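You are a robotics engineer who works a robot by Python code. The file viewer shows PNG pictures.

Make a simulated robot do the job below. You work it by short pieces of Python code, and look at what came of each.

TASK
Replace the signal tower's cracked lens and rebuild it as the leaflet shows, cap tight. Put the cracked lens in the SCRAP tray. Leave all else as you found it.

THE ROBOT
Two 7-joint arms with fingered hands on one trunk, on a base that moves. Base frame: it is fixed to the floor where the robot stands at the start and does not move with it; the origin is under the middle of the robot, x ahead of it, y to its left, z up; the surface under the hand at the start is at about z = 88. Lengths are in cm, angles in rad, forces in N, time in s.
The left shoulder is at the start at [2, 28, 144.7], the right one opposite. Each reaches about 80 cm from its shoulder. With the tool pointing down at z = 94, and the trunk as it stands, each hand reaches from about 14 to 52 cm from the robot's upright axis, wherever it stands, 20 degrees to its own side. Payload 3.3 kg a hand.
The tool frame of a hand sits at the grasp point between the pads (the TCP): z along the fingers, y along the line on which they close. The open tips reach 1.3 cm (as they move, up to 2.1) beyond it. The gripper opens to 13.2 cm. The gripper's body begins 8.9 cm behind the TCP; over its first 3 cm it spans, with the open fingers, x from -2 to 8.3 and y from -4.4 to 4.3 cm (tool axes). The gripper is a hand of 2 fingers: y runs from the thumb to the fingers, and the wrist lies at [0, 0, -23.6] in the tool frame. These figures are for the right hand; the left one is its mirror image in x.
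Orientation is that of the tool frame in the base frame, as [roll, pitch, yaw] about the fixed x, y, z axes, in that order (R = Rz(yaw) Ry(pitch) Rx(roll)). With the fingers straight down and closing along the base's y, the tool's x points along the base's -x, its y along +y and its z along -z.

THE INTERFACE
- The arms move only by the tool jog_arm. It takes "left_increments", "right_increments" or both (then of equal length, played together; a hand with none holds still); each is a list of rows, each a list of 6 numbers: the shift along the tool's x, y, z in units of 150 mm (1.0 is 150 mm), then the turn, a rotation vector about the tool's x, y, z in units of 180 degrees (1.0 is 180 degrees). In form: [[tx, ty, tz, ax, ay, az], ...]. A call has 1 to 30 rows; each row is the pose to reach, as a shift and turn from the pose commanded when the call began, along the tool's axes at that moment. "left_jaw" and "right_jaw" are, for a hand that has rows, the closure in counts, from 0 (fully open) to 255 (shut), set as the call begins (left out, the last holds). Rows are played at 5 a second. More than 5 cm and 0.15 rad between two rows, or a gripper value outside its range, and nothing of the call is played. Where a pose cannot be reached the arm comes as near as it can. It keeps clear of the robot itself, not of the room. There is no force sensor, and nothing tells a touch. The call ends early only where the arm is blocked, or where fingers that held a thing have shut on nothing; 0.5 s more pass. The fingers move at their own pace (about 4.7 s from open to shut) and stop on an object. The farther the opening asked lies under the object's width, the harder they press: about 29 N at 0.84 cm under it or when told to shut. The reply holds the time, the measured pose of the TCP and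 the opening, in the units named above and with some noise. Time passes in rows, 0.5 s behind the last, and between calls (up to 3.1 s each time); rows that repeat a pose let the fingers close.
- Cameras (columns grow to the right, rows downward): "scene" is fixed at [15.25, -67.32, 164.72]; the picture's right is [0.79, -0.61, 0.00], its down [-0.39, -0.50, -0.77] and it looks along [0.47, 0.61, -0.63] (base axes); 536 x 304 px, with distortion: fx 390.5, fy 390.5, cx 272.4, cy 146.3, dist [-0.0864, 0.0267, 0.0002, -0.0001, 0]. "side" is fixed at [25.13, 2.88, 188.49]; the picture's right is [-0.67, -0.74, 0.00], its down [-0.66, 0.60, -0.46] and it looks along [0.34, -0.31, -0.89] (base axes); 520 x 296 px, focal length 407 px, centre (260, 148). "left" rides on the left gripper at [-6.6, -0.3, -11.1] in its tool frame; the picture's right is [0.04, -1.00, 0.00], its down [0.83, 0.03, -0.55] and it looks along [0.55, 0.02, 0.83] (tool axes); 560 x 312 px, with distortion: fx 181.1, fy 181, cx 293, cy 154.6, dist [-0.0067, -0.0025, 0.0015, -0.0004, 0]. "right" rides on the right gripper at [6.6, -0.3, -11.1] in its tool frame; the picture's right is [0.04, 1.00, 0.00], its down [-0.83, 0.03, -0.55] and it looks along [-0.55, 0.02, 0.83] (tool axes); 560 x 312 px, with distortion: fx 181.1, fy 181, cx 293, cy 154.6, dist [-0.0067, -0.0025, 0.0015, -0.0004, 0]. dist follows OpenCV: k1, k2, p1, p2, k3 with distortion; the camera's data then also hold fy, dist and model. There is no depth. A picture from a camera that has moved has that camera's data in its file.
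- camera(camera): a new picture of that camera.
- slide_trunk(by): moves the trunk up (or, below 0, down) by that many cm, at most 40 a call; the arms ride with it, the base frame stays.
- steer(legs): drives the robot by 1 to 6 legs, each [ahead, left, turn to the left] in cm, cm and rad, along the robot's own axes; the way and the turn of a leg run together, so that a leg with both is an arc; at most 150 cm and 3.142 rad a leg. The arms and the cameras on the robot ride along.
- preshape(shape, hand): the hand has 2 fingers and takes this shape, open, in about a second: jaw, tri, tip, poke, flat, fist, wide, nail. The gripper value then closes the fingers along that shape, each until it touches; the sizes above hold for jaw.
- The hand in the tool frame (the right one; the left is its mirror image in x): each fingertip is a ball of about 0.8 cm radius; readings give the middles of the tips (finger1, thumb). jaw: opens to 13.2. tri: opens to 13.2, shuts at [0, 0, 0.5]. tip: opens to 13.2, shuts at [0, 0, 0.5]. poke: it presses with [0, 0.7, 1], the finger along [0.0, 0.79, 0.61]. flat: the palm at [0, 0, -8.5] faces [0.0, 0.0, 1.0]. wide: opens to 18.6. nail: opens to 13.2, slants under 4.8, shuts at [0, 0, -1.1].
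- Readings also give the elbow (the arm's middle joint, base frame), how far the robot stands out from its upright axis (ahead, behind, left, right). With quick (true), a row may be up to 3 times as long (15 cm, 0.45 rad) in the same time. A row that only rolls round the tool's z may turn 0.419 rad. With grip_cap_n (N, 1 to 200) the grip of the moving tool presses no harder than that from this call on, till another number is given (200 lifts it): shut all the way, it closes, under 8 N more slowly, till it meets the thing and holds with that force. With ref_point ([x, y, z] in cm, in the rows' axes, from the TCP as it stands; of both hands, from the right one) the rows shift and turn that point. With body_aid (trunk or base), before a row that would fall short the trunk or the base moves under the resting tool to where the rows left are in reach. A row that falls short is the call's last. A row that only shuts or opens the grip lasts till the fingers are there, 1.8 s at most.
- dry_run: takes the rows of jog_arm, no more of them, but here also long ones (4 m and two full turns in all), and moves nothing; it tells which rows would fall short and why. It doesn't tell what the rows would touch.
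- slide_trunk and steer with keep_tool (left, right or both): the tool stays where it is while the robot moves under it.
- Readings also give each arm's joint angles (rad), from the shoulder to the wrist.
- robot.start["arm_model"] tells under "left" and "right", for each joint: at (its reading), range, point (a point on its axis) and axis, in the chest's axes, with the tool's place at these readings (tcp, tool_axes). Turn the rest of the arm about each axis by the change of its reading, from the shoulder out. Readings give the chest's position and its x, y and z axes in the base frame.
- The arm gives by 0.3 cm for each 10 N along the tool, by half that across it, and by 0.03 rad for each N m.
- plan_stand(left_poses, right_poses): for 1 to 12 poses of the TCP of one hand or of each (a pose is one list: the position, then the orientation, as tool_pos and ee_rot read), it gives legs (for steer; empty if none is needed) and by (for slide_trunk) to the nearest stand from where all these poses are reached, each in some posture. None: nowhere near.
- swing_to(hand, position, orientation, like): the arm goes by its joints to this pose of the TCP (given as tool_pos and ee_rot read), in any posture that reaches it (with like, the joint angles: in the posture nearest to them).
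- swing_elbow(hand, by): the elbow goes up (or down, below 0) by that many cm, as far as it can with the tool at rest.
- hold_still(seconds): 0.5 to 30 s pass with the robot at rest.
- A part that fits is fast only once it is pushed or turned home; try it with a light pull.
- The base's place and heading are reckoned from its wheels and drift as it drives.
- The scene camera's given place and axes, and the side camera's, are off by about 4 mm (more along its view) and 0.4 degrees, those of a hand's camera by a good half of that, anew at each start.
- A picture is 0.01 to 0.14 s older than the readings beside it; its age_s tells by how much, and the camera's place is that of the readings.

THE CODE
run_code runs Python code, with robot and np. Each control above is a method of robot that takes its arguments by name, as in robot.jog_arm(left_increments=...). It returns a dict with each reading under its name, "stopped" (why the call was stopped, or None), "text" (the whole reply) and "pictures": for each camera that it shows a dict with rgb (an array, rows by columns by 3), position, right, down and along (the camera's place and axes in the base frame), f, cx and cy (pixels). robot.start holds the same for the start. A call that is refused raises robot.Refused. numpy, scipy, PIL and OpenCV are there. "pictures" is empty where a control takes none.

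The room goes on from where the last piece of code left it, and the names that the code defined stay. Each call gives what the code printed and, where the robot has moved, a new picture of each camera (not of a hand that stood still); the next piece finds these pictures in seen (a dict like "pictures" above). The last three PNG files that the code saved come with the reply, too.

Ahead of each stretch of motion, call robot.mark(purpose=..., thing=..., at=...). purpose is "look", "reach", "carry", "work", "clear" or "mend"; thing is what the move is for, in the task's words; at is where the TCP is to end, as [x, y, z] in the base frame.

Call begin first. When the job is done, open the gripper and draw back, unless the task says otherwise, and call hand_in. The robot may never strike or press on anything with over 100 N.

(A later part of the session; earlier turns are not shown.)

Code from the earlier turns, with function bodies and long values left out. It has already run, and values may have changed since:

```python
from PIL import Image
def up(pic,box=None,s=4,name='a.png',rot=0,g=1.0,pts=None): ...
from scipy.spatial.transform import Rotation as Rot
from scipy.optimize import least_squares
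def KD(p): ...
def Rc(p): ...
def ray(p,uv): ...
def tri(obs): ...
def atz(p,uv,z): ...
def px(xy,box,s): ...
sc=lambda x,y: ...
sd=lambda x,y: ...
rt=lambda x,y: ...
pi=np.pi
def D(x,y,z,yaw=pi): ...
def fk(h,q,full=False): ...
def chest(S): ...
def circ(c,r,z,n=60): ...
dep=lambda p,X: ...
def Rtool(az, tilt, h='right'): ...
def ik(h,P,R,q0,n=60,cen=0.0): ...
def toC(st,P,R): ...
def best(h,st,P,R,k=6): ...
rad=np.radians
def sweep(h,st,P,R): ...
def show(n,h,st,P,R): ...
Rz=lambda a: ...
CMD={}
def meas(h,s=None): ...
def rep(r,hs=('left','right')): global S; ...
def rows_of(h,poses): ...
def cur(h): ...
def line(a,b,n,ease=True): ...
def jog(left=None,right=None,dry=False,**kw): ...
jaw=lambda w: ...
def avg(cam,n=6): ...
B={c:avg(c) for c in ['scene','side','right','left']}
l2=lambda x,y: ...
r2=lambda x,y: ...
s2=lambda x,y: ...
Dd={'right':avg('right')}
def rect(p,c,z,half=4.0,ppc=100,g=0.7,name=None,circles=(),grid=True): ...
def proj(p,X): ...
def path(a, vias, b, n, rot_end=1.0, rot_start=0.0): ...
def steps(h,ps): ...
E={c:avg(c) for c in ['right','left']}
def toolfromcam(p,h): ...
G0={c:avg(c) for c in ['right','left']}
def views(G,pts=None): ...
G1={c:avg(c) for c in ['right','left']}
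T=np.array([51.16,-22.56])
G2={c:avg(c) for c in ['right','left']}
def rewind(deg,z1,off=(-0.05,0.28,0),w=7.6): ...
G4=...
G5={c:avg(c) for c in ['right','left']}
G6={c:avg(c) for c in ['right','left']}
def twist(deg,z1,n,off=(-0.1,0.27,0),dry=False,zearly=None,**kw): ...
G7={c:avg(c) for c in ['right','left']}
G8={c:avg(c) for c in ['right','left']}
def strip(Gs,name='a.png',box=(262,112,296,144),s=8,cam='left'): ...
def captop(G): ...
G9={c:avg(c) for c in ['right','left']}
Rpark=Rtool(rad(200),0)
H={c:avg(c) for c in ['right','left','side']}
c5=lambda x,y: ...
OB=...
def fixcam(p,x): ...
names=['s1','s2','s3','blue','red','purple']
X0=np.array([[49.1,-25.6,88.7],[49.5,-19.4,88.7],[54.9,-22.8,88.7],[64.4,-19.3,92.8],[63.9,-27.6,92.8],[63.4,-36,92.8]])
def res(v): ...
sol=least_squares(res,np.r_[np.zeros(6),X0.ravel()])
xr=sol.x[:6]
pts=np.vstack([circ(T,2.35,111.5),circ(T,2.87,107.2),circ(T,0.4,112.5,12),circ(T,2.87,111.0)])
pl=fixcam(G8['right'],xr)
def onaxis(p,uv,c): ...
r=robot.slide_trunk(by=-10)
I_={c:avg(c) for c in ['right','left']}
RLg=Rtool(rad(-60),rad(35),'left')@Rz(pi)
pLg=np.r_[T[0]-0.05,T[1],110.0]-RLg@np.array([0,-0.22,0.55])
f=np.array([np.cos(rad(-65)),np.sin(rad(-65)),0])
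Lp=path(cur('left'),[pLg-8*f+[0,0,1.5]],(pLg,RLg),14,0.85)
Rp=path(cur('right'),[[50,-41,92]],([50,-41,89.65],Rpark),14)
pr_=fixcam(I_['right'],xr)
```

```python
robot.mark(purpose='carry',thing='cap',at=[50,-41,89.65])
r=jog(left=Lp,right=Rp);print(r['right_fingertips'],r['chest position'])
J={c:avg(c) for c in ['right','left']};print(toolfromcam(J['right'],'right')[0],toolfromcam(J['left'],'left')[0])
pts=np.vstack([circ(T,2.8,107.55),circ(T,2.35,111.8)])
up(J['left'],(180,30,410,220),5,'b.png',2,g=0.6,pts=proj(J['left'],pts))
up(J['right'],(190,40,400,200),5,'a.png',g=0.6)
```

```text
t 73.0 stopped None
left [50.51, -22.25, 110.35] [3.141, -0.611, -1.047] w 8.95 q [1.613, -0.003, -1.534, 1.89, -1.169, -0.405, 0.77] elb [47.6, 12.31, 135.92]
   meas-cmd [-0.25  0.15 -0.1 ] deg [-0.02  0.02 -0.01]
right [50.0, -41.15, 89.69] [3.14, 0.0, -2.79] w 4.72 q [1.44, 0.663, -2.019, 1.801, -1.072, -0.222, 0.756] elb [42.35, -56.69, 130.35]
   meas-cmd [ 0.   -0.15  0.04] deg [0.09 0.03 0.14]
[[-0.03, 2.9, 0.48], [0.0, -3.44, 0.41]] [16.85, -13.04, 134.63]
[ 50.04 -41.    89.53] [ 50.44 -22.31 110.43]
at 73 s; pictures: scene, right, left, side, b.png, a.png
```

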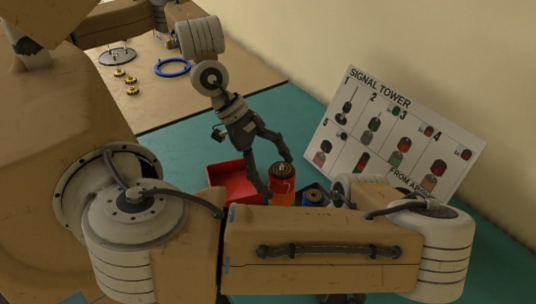

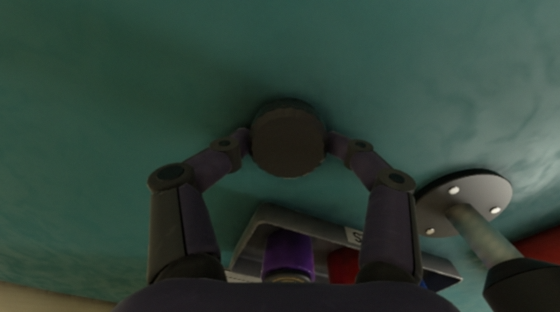

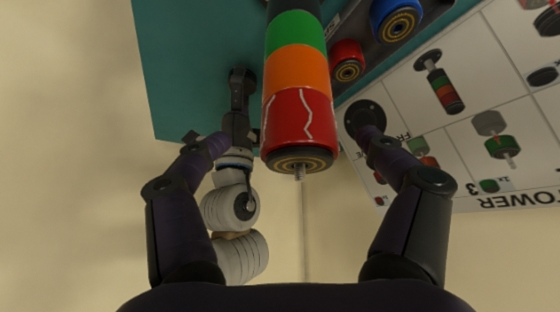

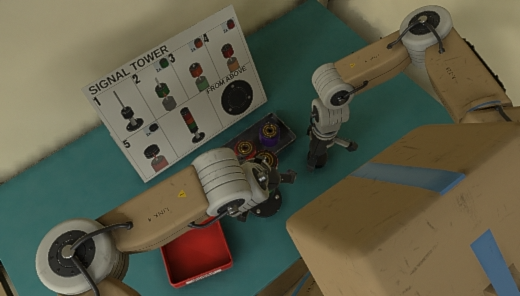

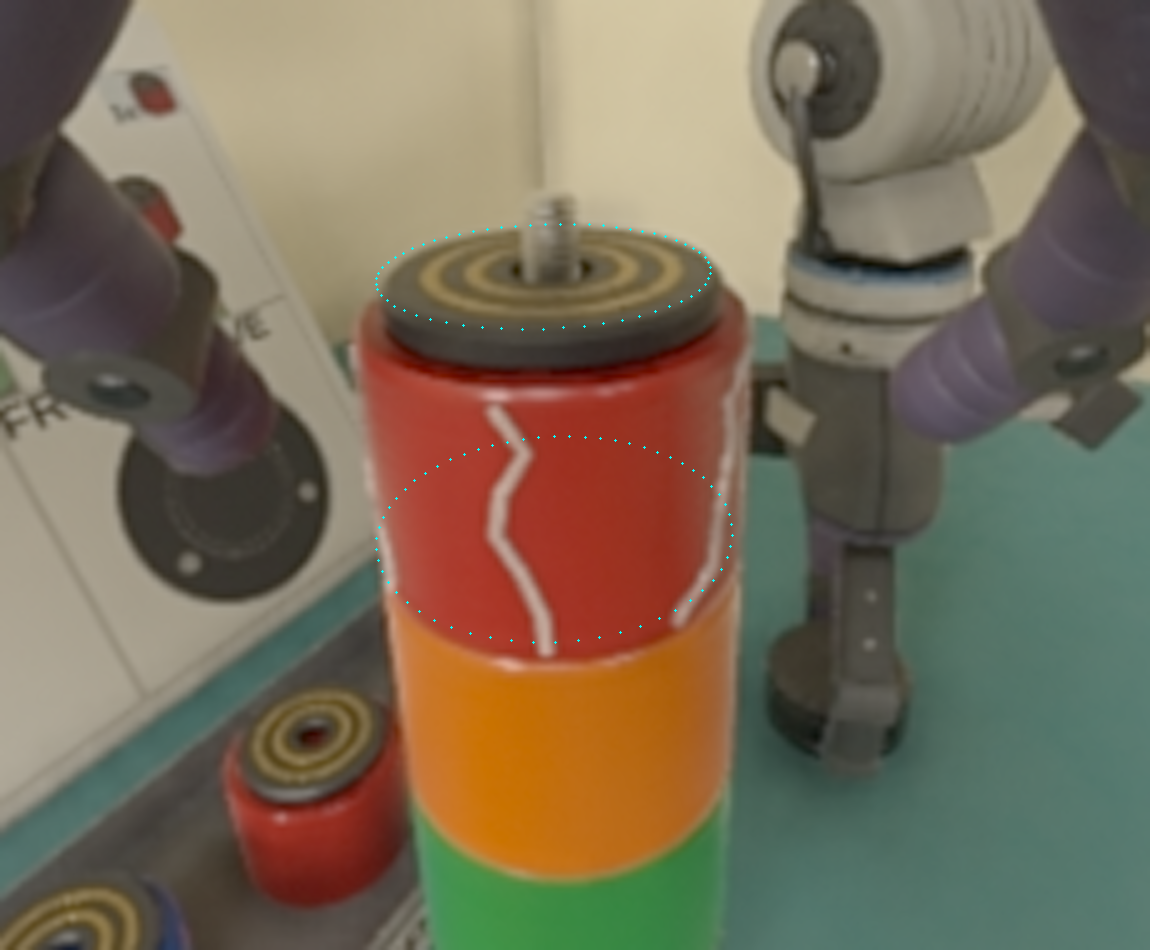

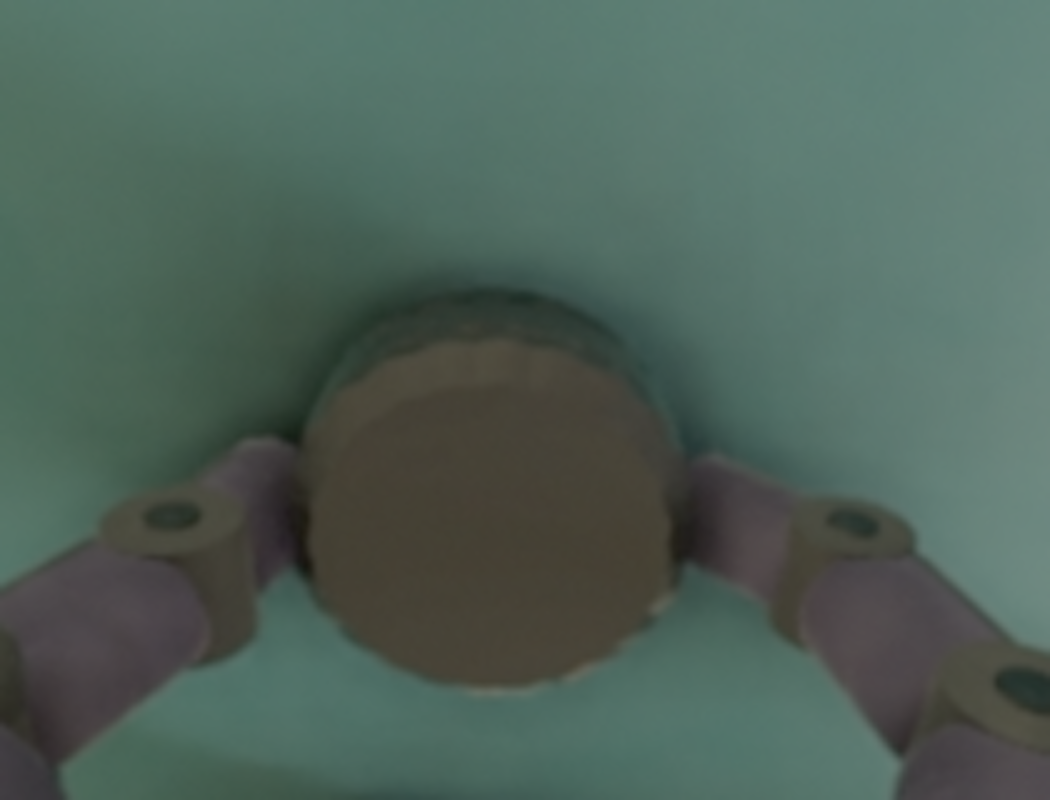

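```python
pj=fixcam(J['right'],xr);pi_=fixcam(I_['right'],xr)
up(pj,(400,155,530,260),8,'a.png',g=0.6,pts=proj(pj,np.vstack([circ(T,4.7,88.0),circ(T,4.7,88.5)])))
ims=[rect(fixcam(g['right'],xr),T,88.5,6,45,0.6,circles=(4.5,4.7)) for g in (E,G1,G8,H)]
Image.fromarray(np.vstack([np.hstack(ims[:2]),np.hstack(ims[2:])])).save('b.png')
print(tri([(pj,np.array([454.5,189.5])),(pi_,px((355,106),(300,100),4))]),tri([(pj,np.array([495,210])),(pi_,px((474,170),(300,100),4))]))
print(onaxis(pj,(454.5,189.5),(49.14,-25.47)),onaxis(pj,(495,210),(49.5,-19.35)),onaxis(pj,(429.5,231),(54.75,-22.72)))
```

```text
(array([ 49.06, -25.56,  88.94]), [array([ 0.39, -0.27]), array([-0.22,  0.18])]) (array([ 49.53, -19.26,  88.91]), [array([ 0.86, -0.48]), array([-0.47,  0.36])])
[ 49.12 -25.47  88.88] [ 49.59 -19.37  88.95] [ 54.78 -22.73  88.88]
at 73 s; pictures: a.png, b.png
```

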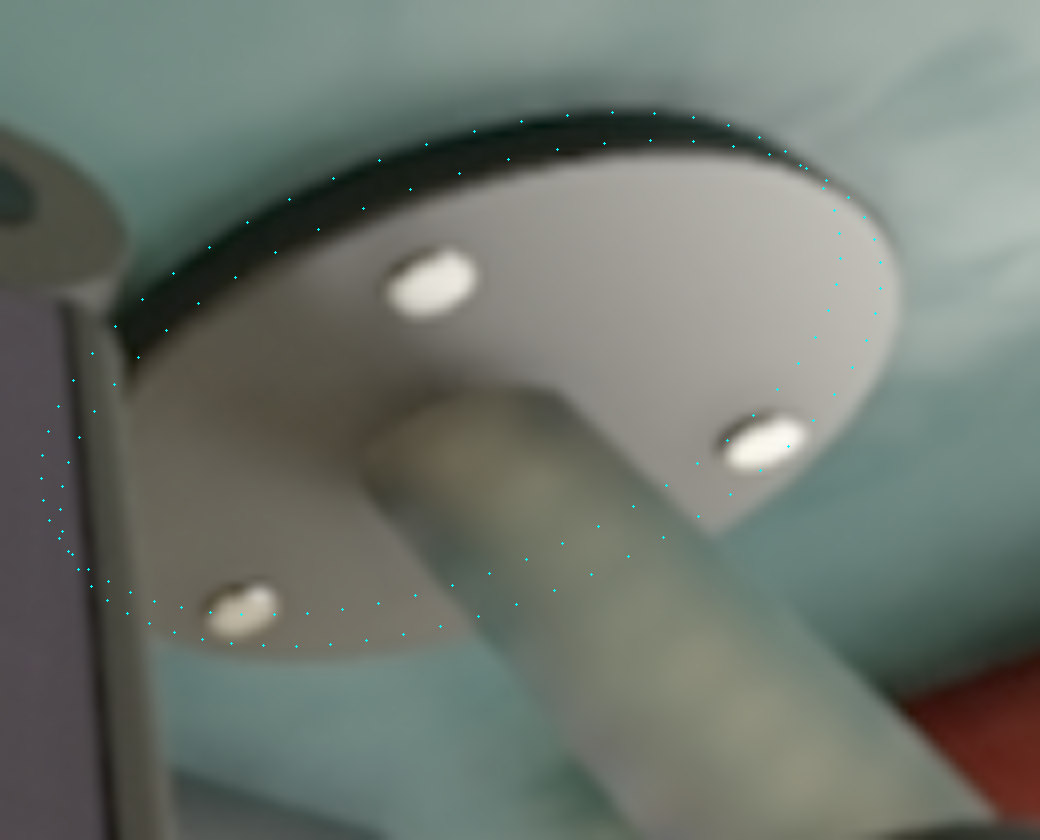

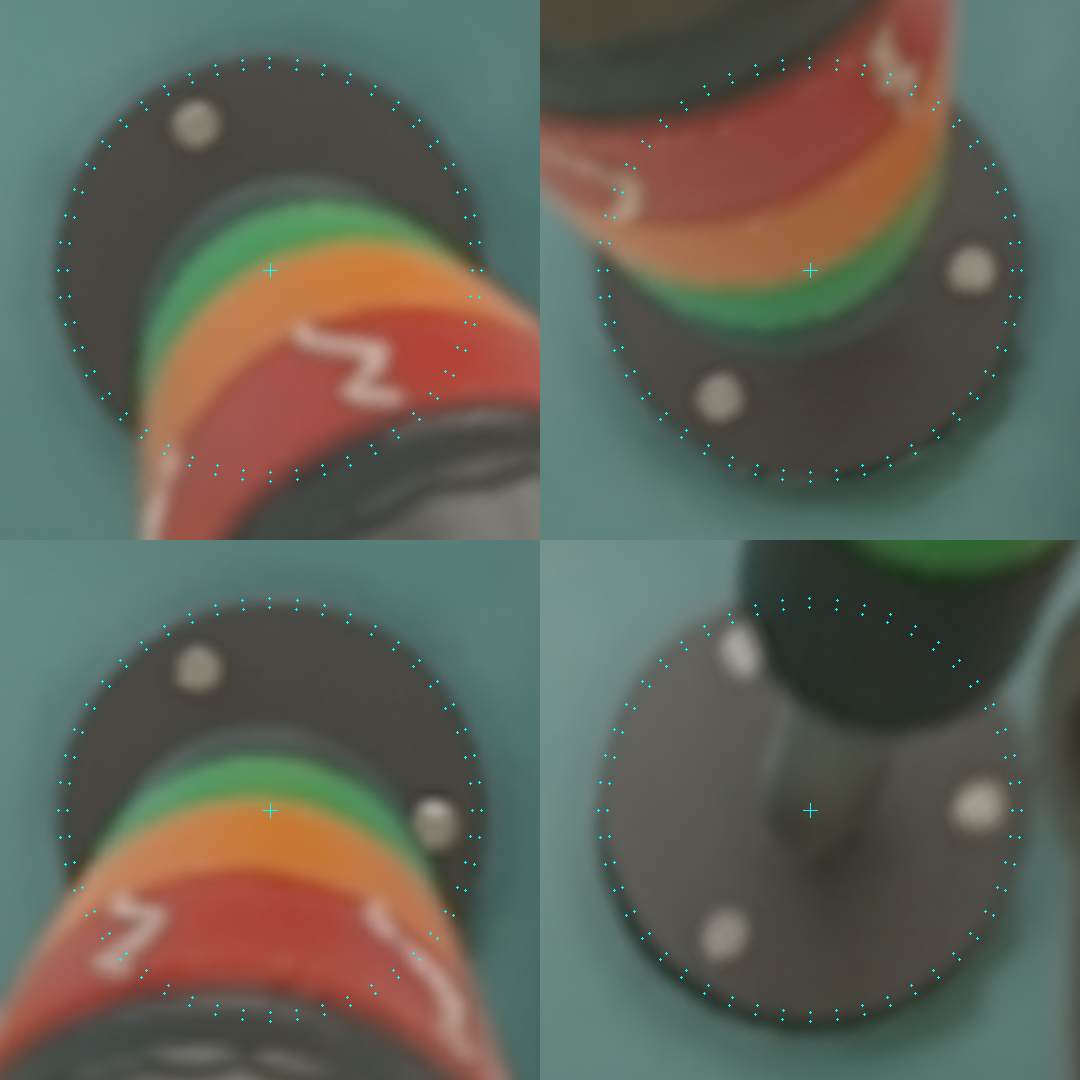

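```python
pL=pLg+[0.22,-0.03,0.05];pR=np.array([50,-41,89.45])
robot.mark(purpose='reach',thing='cracked lens',at=list(map(float,pL)))
r=jog(left=[(pL,RLg)]*7,right=[(pR,Rpark)]*7,left_jaw=255,grip_cap_n=18);print(r['left_fingertips'],r['right_fingertips'])
K_={c:avg(c) for c in ['right','left']};print(toolfromcam(K_['right'],'right')[0],toolfromcam(K_['left'],'left')[0])
up(K_['left'],(180,30,410,220),5,'b.png',2,g=0.6)
up(K_['right'],(190,40,400,200),5,'a.png',g=0.6)
```

```text
t 74.9 stopped None
left [50.7, -22.28, 110.61] [3.141, -0.611, -1.047] w 5.06 q [1.611, -0.003, -1.534, 1.88, -1.166, -0.401, 0.759] elb [47.6, 12.31, 135.92]
   meas-cmd [-0.28  0.15  0.11] deg [-0.02  0.02 -0.01]
right [49.98, -41.11, 89.65] [-3.141, 0.002, -2.79] w 4.82 q [1.438, 0.661, -2.019, 1.801, -1.07, -0.225, 0.756] elb [42.45, -56.62, 130.02]
   meas-cmd [-0.02 -0.11  0.2 ] deg [ 0.01 -0.12  0.14]
[[-0.01, 3.16, 0.52], [-0.02, -3.58, 0.49]] [[-0.03, 2.9, 0.48], [0.02, -3.6, 0.39]]
[ 50.02 -40.95  89.48] [ 50.59 -22.31 110.57]
at 75 s; pictures: scene, left, side, b.png, a.png
```

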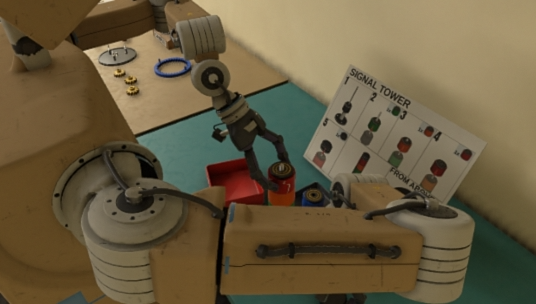

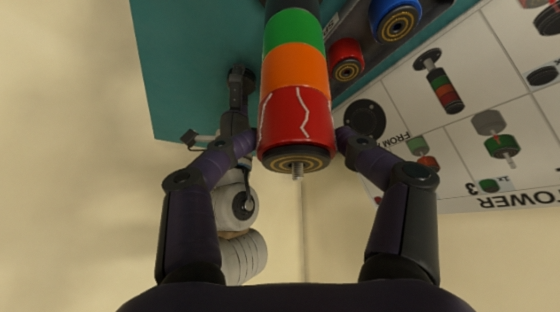

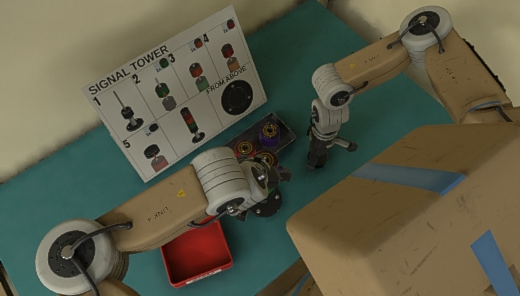

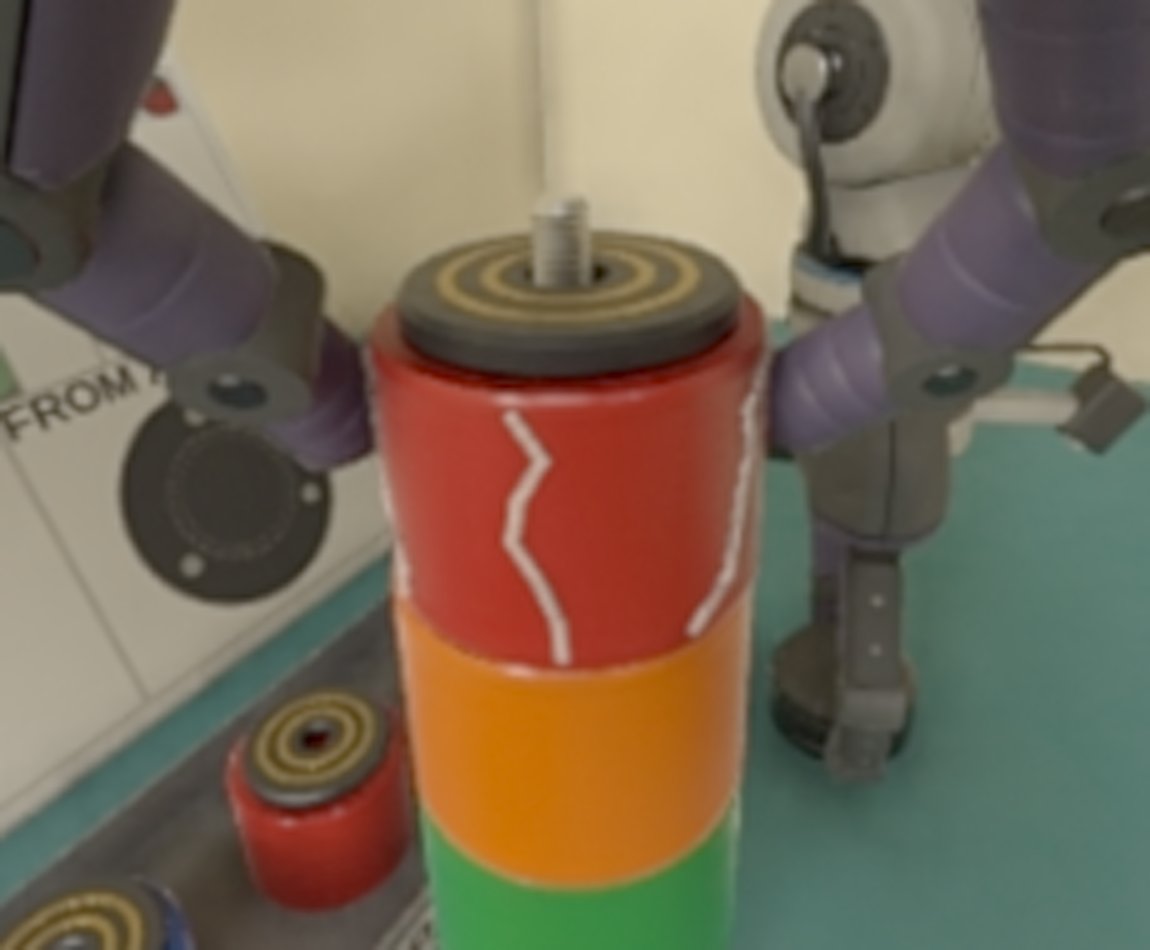

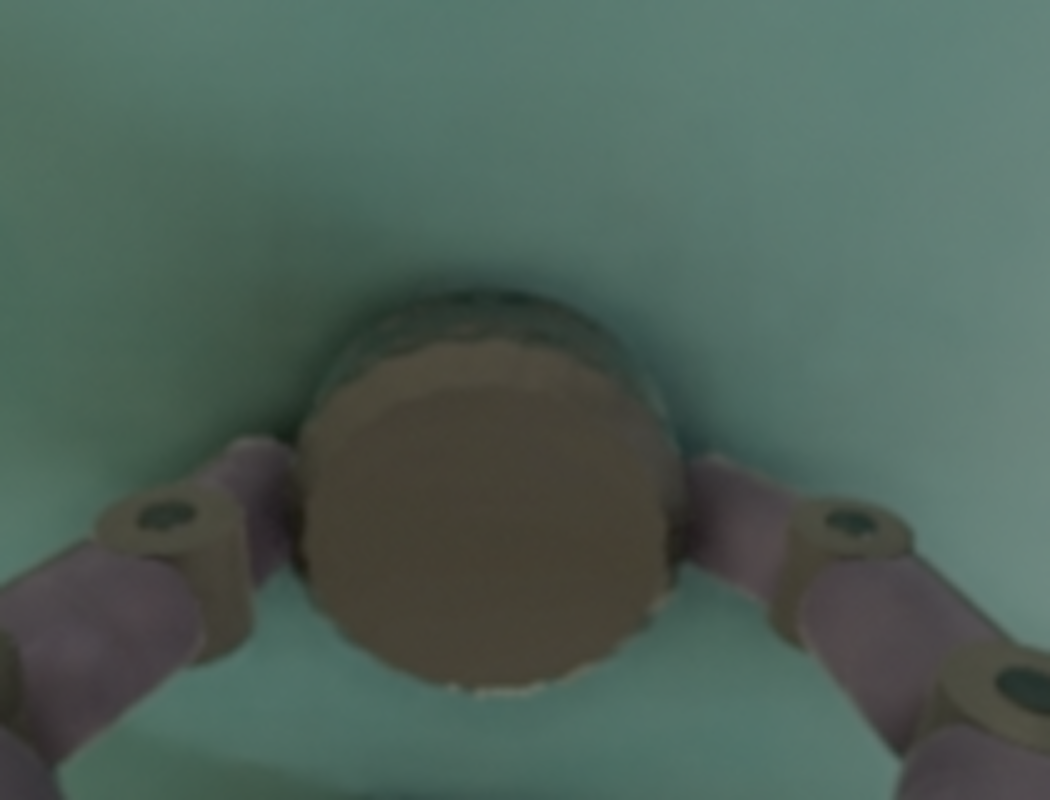

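```python
zs=[0.25,0.7,1.4,2.4,3.5,4.6,5.7,6.6,7.3]
Lp=[(pL+[0.05,0.03,z],RLg) for z in zs]
Rp=[(pR+[0,0,z],Rpark) for z in [0.12,0.15,0.15,0.2,0.5,1.2,2.2,3.3,4.4]]
robot.mark(purpose='carry',thing='cracked lens',at=list(map(float,Lp[-1][0])))
r=jog(left=Lp,right=Rp,right_jaw=jaw(7.6));print(r['left_fingertips'],r['right_fingertips'])
L_={c:avg(c) for c in ['right','left']};print(toolfromcam(L_['right'],'right')[0],toolfromcam(L_['left'],'left')[0])
up(L_['left'],(180,0,410,220),4,'b.png',2,g=0.6)
capxy=(pR+Rpark@np.array([0.05,-0.3,0]))[:2];print(capxy)
rect(fixcam(L_['right'],xr),capxy,90.5,4.5,90,0.6,'a.png',(2.3,2.7));
```

```text
t 77.2 stopped None
left [50.74, -22.34, 117.79] [3.141, -0.611, -1.047] w 4.92 q [1.829, 0.003, -1.452, 1.881, -1.206, -0.19, 0.862] elb [46.61, 12.6, 142.38]
   meas-cmd [-0.29  0.06 -0.01] deg [-0.02  0.02 -0.01]
right [50.03, -41.07, 93.75] [3.14, 0.002, -2.79] w 7.6 q [1.541, 0.7, -1.979, 1.909, -1.169, -0.166, 0.829] elb [42.27, -57.92, 132.66]
   meas-cmd [ 0.03 -0.07 -0.1 ] deg [ 0.13 -0.08  0.14]
[[-0.04, 3.01, 0.48], [-0.04, -3.46, 0.44]] [[-0.08, 4.61, 0.49], [-0.01, -4.69, 0.47]]
[ 49.94 -41.16  93.83] [ 50.69 -22.35 117.86]
[ 50.06 -41.3 ]
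at 77 s; pictures: scene, right, left, side, b.png, a.png
```

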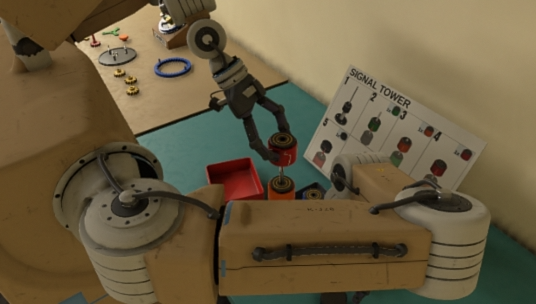

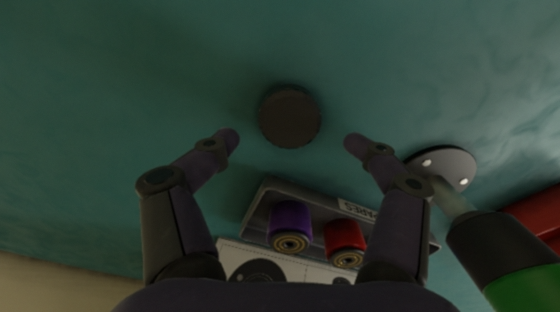

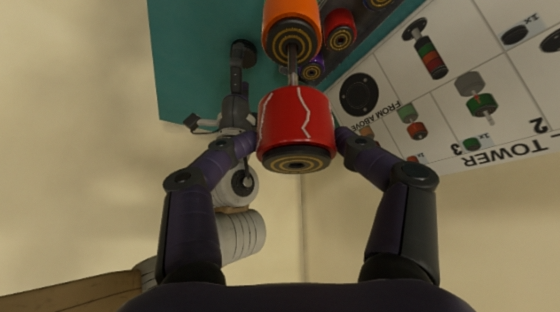

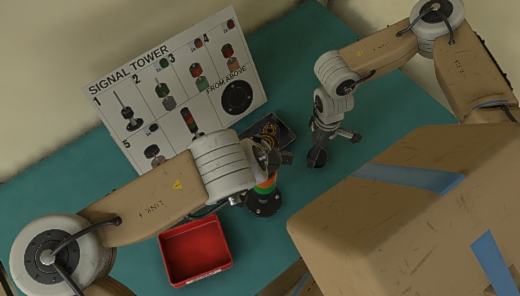

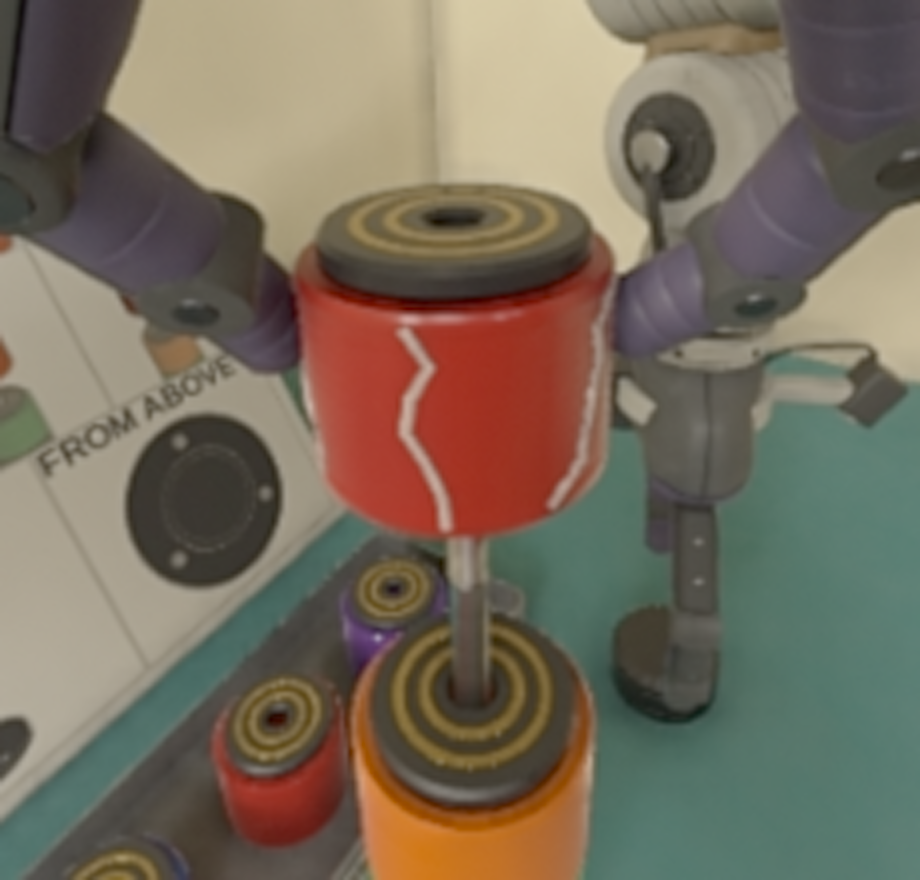

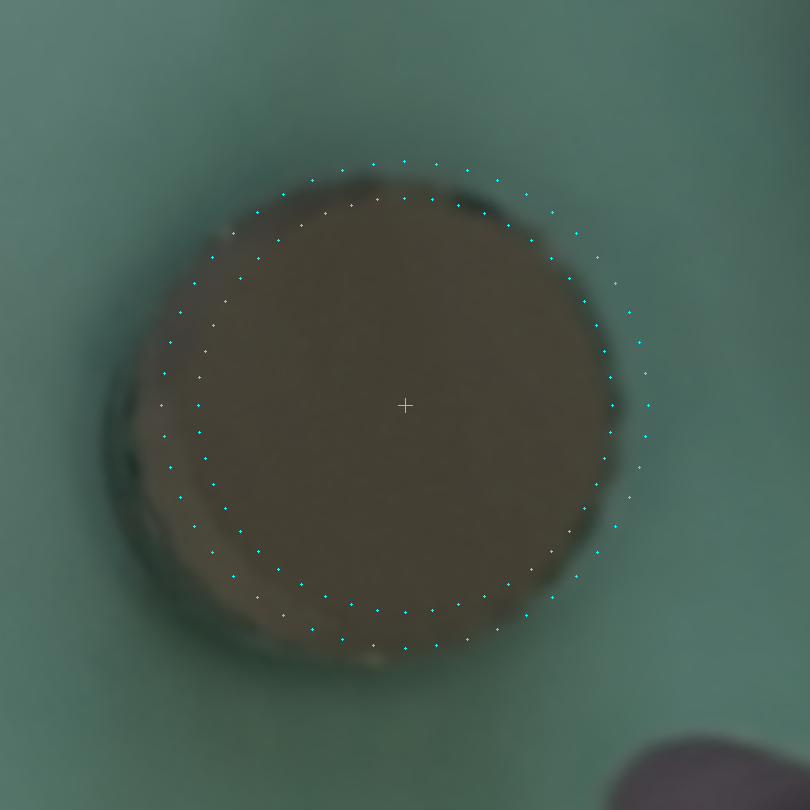

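```python
Sp=np.array([63.95,-27.51])
ims=[]
for z in (90.0,90.8):
    ims.append(np.hstack([rect(fixcam(g['right'],xr),Sp+[0,0],z,14,15,0.6,circles=(2.8,5.4)) for g in (G8,Dd,L_)]))
Image.fromarray(np.vstack(ims)).save('a.png')
pl=fixcam(L_['right'],xr);p8=fixcam(G8['right'],xr)
up(pl,(230,165,390,285),7,'b.png',g=0.55,pts=proj(pl,np.vstack([circ(Sp,2.35,92.85,30),circ(Sp,2.8,88.3,30)])))
up(p8,(310,0,430,170),6,'c.png',g=0.55)
```

```text
at 77 s; pictures: a.png, b.png, c.png
```

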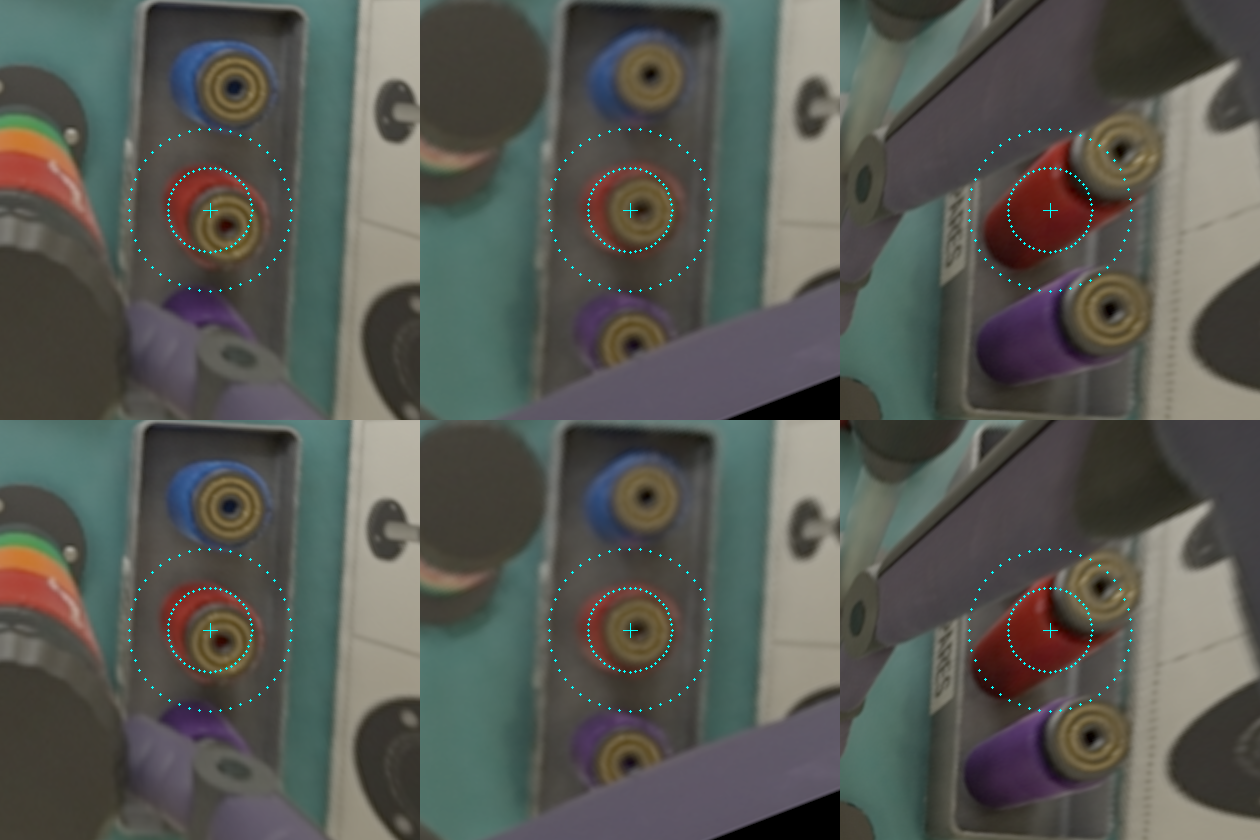

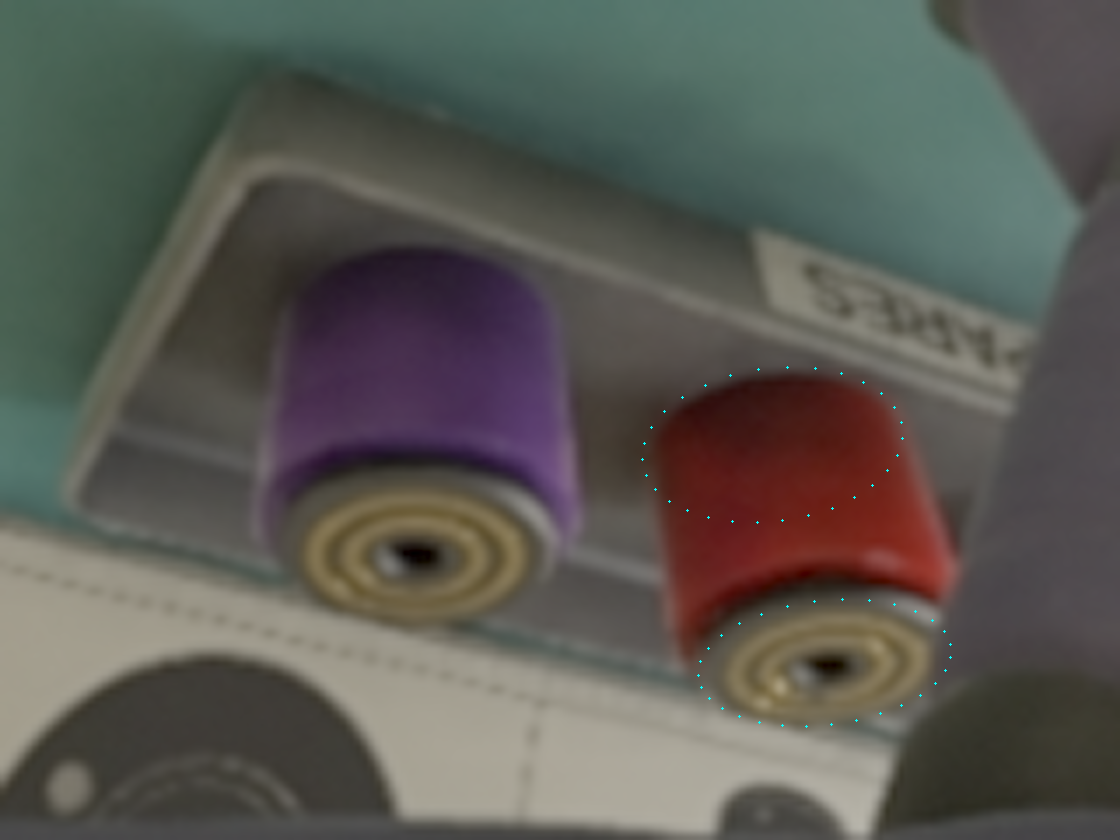

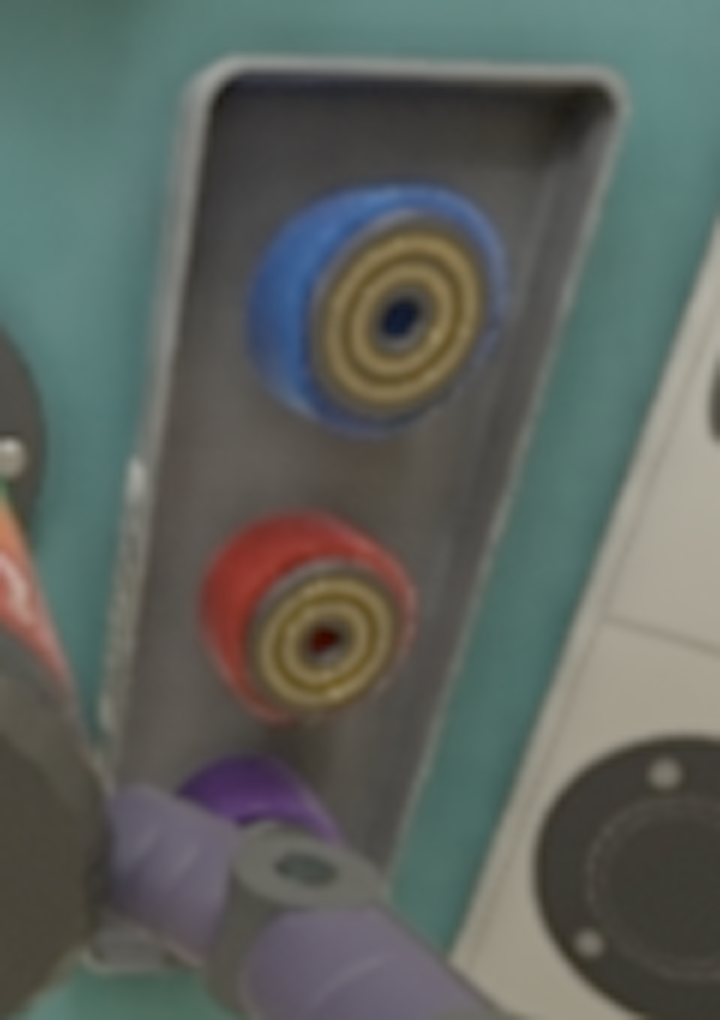

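```python
TILT=rad(29.2);RS=Rtool(rad(82),TILT);gripoff=np.array([0.05,-0.25,0.55])
pS=np.r_[Sp,90.95]-RS@gripoff;print(pS)
Rp=path(cur('right'),[[53,-41.5,102],pS+[0,-3,12],pS+[0,0,7]],(pS,RS),24,0.8)
RLs=Rtool(rad(-48),rad(35),'left')@Rz(pi);pLs=np.array([52.4,-1.4,91.7])
Lp=path(cur('left'),[[53,-8,119],[54,-1.4,110],pLs+[0,0,6]],(pLs,RLs),24,0.85,0.3)
print(steps('left',Lp),steps('right',Rp))
for (p_,R_),(pl_,_) in list(zip(Rp,Lp))[::2]:
    cam=p_+R_@[7,0,-11];wr=p_+R_@[0,0,-23.6]
    print(p_,'cam-tower %.1f wrist-tower %.1f'%(np.linalg.norm(cam[:2]-T),np.linalg.norm(wr[:2]-T)),p_+R_@[0,4.6,.5],p_+R_@[0,-4.6,.5],'L',pl_)
jog(left=Lp,right=Rp,dry=True)
```

```text
[ 64.15 -27.85  91.41]
(np.float64(1.9949453998677333), 0.019805740722599854) (np.float64(1.5957761632888543), 0.13640350799704884)
[ 50.31 -41.01  94.59] cam-tower 21.9 wrist-tower 18.7 [ 48.98 -36.6   94.16] [ 51.62 -45.41  94.02] L [ 51.21 -21.08 117.88]
[ 51.31 -40.74  96.3 ] cam-tower 20.6 wrist-tower 19.3 [ 50.66 -36.17  96.04] [ 51.91 -45.27  95.57] L [ 51.65 -17.89 117.79]
[ 52.88 -39.9   98.04] cam-tower 18.5 wrist-tower 19.9 [ 53.1  -35.28  97.96] [ 52.58 -44.42  97.14] L [ 52.12 -14.35 117.11]
[ 54.94 -38.43  99.49] cam-tower 15.8 wrist-tower 20.5 [ 56.17 -33.97  99.56] [ 53.6  -42.73  98.44] L [ 52.55 -10.88 115.65]
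[ 57.24 -36.47 100.4 ] cam-tower 13.1 wrist-tower 21.1 [ 59.52 -32.45 100.56] [ 54.85 -40.27  99.26] L [ 52.87  -7.8  113.32]
[ 59.48 -34.29 100.62] cam-tower 11.4 wrist-tower 21.7 [ 62.71 -30.99 100.8 ] [ 56.14 -37.29  99.49] L [ 53.04  -5.34 110.26]
[ 61.37 -32.19 100.12] cam-tower 11.1 wrist-tower 21.9 [ 65.36 -29.85 100.22] [ 57.31 -34.17  99.1 ] L [ 53.05  -3.56 106.69]
[ 62.75 -30.44  98.98] cam-tower 12.0 wrist-tower 21.7 [ 67.2  -29.18  98.91] [ 58.27 -31.27  98.15] L [ 52.94  -2.41 102.97]
[ 63.58 -29.16  97.37] cam-tower 13.3 wrist-tower 21.1 [ 68.2  -29.01  97.07] [ 59.01 -28.85  96.79] L [52.76 -1.79 99.42]
[ 63.99 -28.38  95.51] cam-tower 13.9 wrist-tower 20.6 [ 68.58 -28.78  95.08] [ 59.47 -27.5   95.08] L [52.58 -1.51 96.36]
[ 64.13 -27.99  93.66] cam-tower 13.9 wrist-tower 20.3 [ 68.72 -28.39  93.23] [ 59.61 -27.11  93.23] L [52.46 -1.42 93.96]
[ 64.15 -27.86  92.05] cam-tower 13.9 wrist-tower 20.2 [ 68.74 -28.26  91.62] [ 59.63 -26.98  91.62] L [52.41 -1.4  92.28]
every row is in reach
left fingertips at the last pose, as now bent (base frame): [[50.2, -3.5, 91.4], [55.0, 0.8, 91.5]]
right fingertips at the last pose, as now bent (base frame): [[68.7, -28.2, 91.0], [59.5, -27.0, 91.1]]
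at 77 s; pictures: scene, side
```

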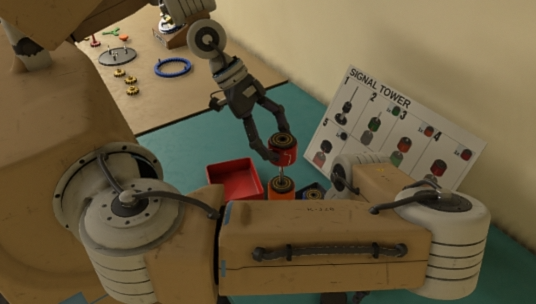

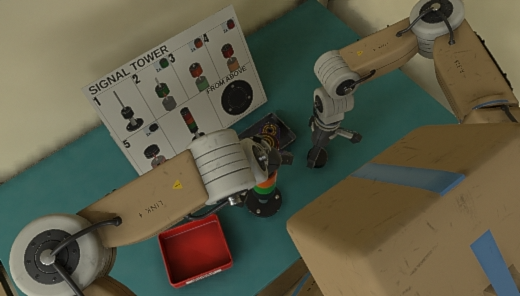

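```python
robot.mark(purpose='carry',thing='cracked lens',at=list(map(float,pLs)))
r=jog(left=Lp[:20],right=Rp[:20]);print(r['left_fingertips'],r['right_fingertips'])
M_={c:avg(c) for c in ['right','left','side']};print(toolfromcam(M_['right'],'right')[0],toolfromcam(M_['left'],'left')[0])
up(M_['left'],None,2,'b.png',2,g=0.6)
rect(fixcam(M_['right'],xr),Sp,92.85,4.5,90,0.6,'a.png',(1.75,2.35));print(fixcam(M_['right'],xr)['position'])
up(M_['side'],(110,170,260,296),7,'c.png',g=0.6)
```

```text
t 82.3 stopped None
left [52.36, -1.45, 95.22] [-3.142, -0.611, -0.838] w 4.92 q [1.1, 0.733, -1.649, 2.114, -0.691, -0.7, 0.094] elb [39.4, 32.88, 123.55]
   meas-cmd [-0.15 -0.01  0.15] deg [-0.02  0.01 -0.03]
right [64.08, -28.1, 94.59] [3.138, -0.51, 1.435] w 7.6 q [1.239, 0.487, -1.468, 1.147, -1.044, 0.129, 2.307] elb [44.33, -52.01, 125.45]
   meas-cmd [-0.    0.04  0.02] deg [-0.   -0.18  0.12]
[[-0.04, 3.01, 0.48], [-0.04, -3.46, 0.44]] [[-0.08, 4.61, 0.49], [-0.01, -4.69, 0.47]]
[ 63.92 -28.12  94.65] [52.3  -1.58 95.25]
[ 63.77 -27.8  107.51]
at 82 s; pictures: scene, right, left, side, b.png, a.png, c.png
```

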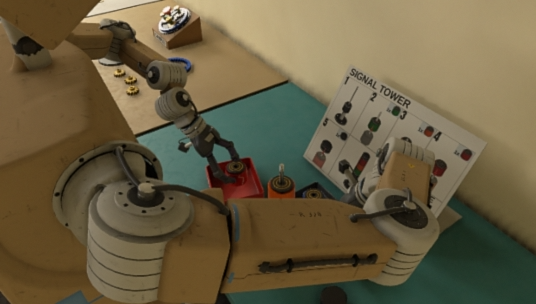

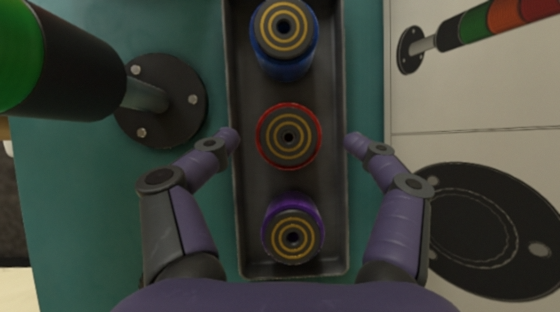

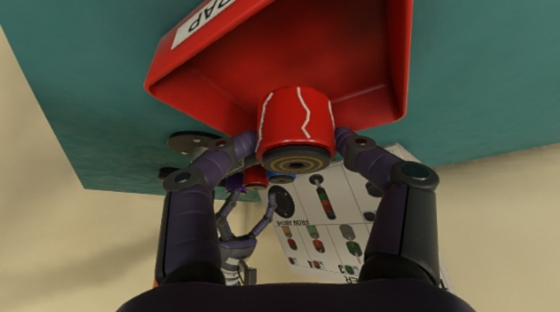

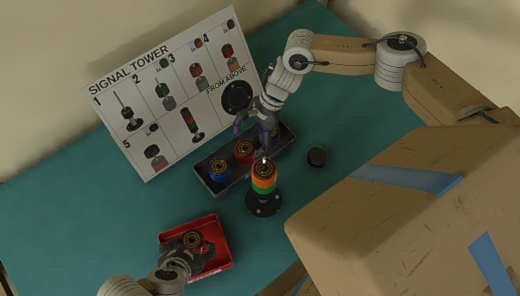

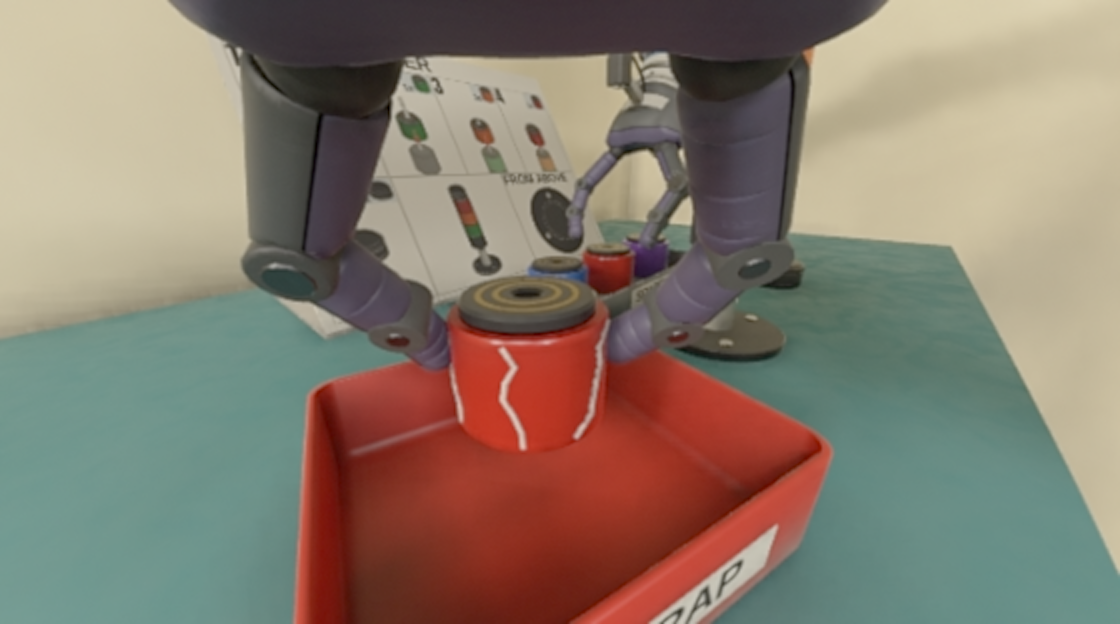

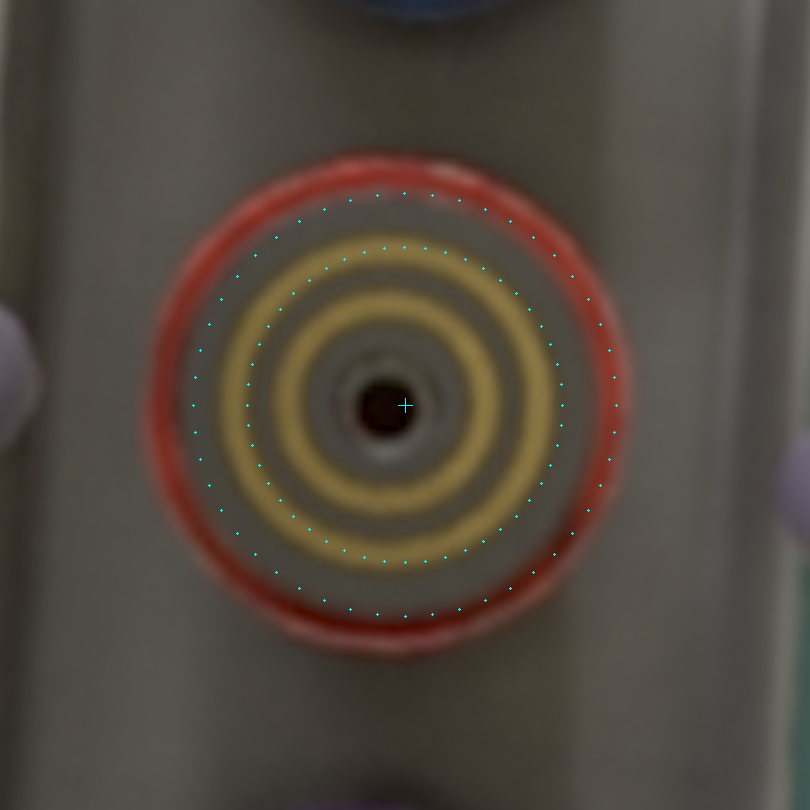

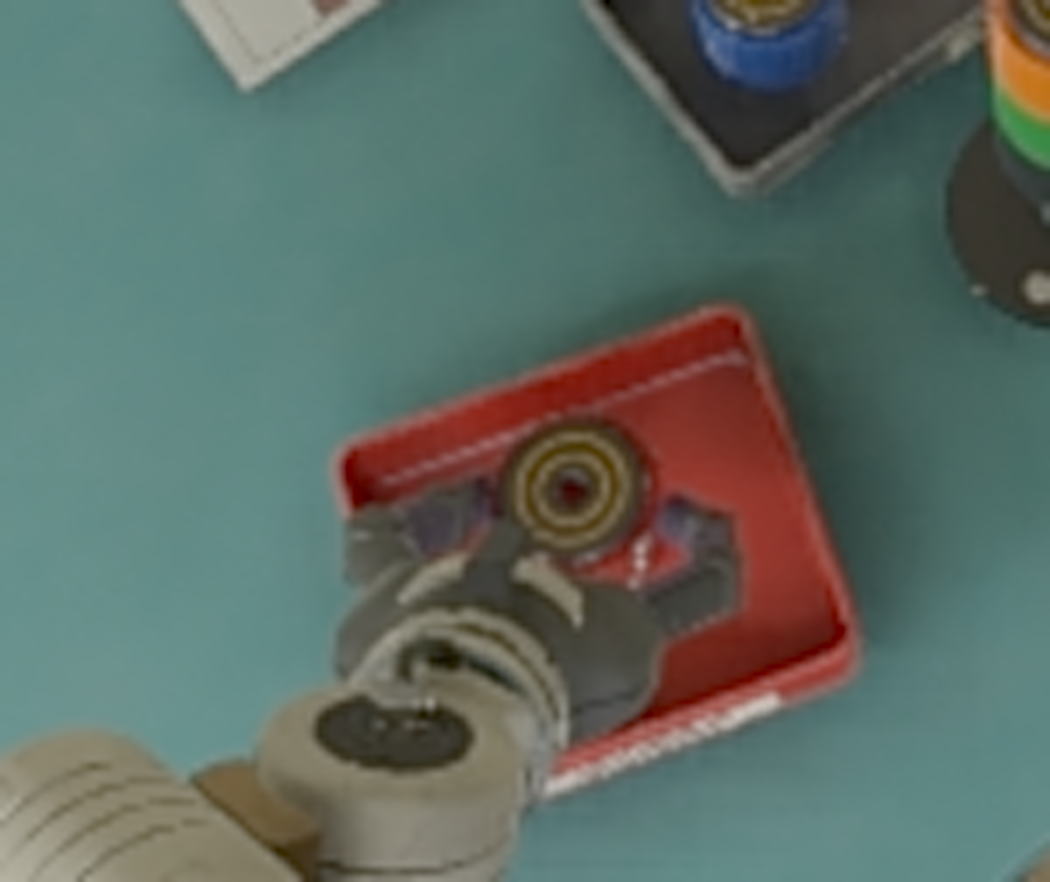

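```python
print(atz(M_['left'],(404.5,115.5),93.4),atz(M_['left'],(145.5,88),93.4))
pLs=np.array([52.1,-2.3,91.4]);pS=pS+[-0.05,0,0]
Lp=line(cur('left'),(pLs,RLs),6);Rp=line(cur('right'),(pS,RS),6)
robot.mark(purpose='carry',thing='cracked lens',at=list(map(float,pLs)))
r=jog(left=Lp,right=Rp);print(r['left_fingertips'],r['right_fingertips'])
N_={c:avg(c) for c in ['right','left']};print(toolfromcam(N_['right'],'right')[0],toolfromcam(N_['left'],'left')[0])
up(N_['left'],None,2,'b.png',2,g=0.6)
up(N_['right'],(190,60,400,220),5,'a.png',g=0.6)
```

```text
[58.03  4.15 93.4 ] [43.63 -3.71 93.4 ]
t 84.0 stopped None
left [51.93, -2.11, 91.72] [-3.142, -0.611, -0.84] w 4.92 q [1.014, 0.7, -1.703, 2.016, -0.52, -0.712, -0.063] elb [38.64, 31.55, 121.69]
   meas-cmd [-0.17  0.19  0.32] deg [-0.02  0.01 -0.14]
right [64.06, -27.88, 91.6] [3.134, -0.511, 1.437] w 7.31 q [1.187, 0.44, -1.492, 1.045, -0.983, 0.14, 2.243] elb [43.99, -51.15, 124.71]
   meas-cmd [-0.04 -0.03  0.19] deg [ 0.03 -0.39  0.12]
[[-0.04, 3.01, 0.48], [-0.04, -3.46, 0.44]] [[0.04, 4.43, 0.38], [-0.01, -4.69, 0.47]]
[ 64.14 -27.84  91.65] [51.85 -2.15 91.58]
at 84 s; pictures: scene, right, left, side, b.png, a.png
```

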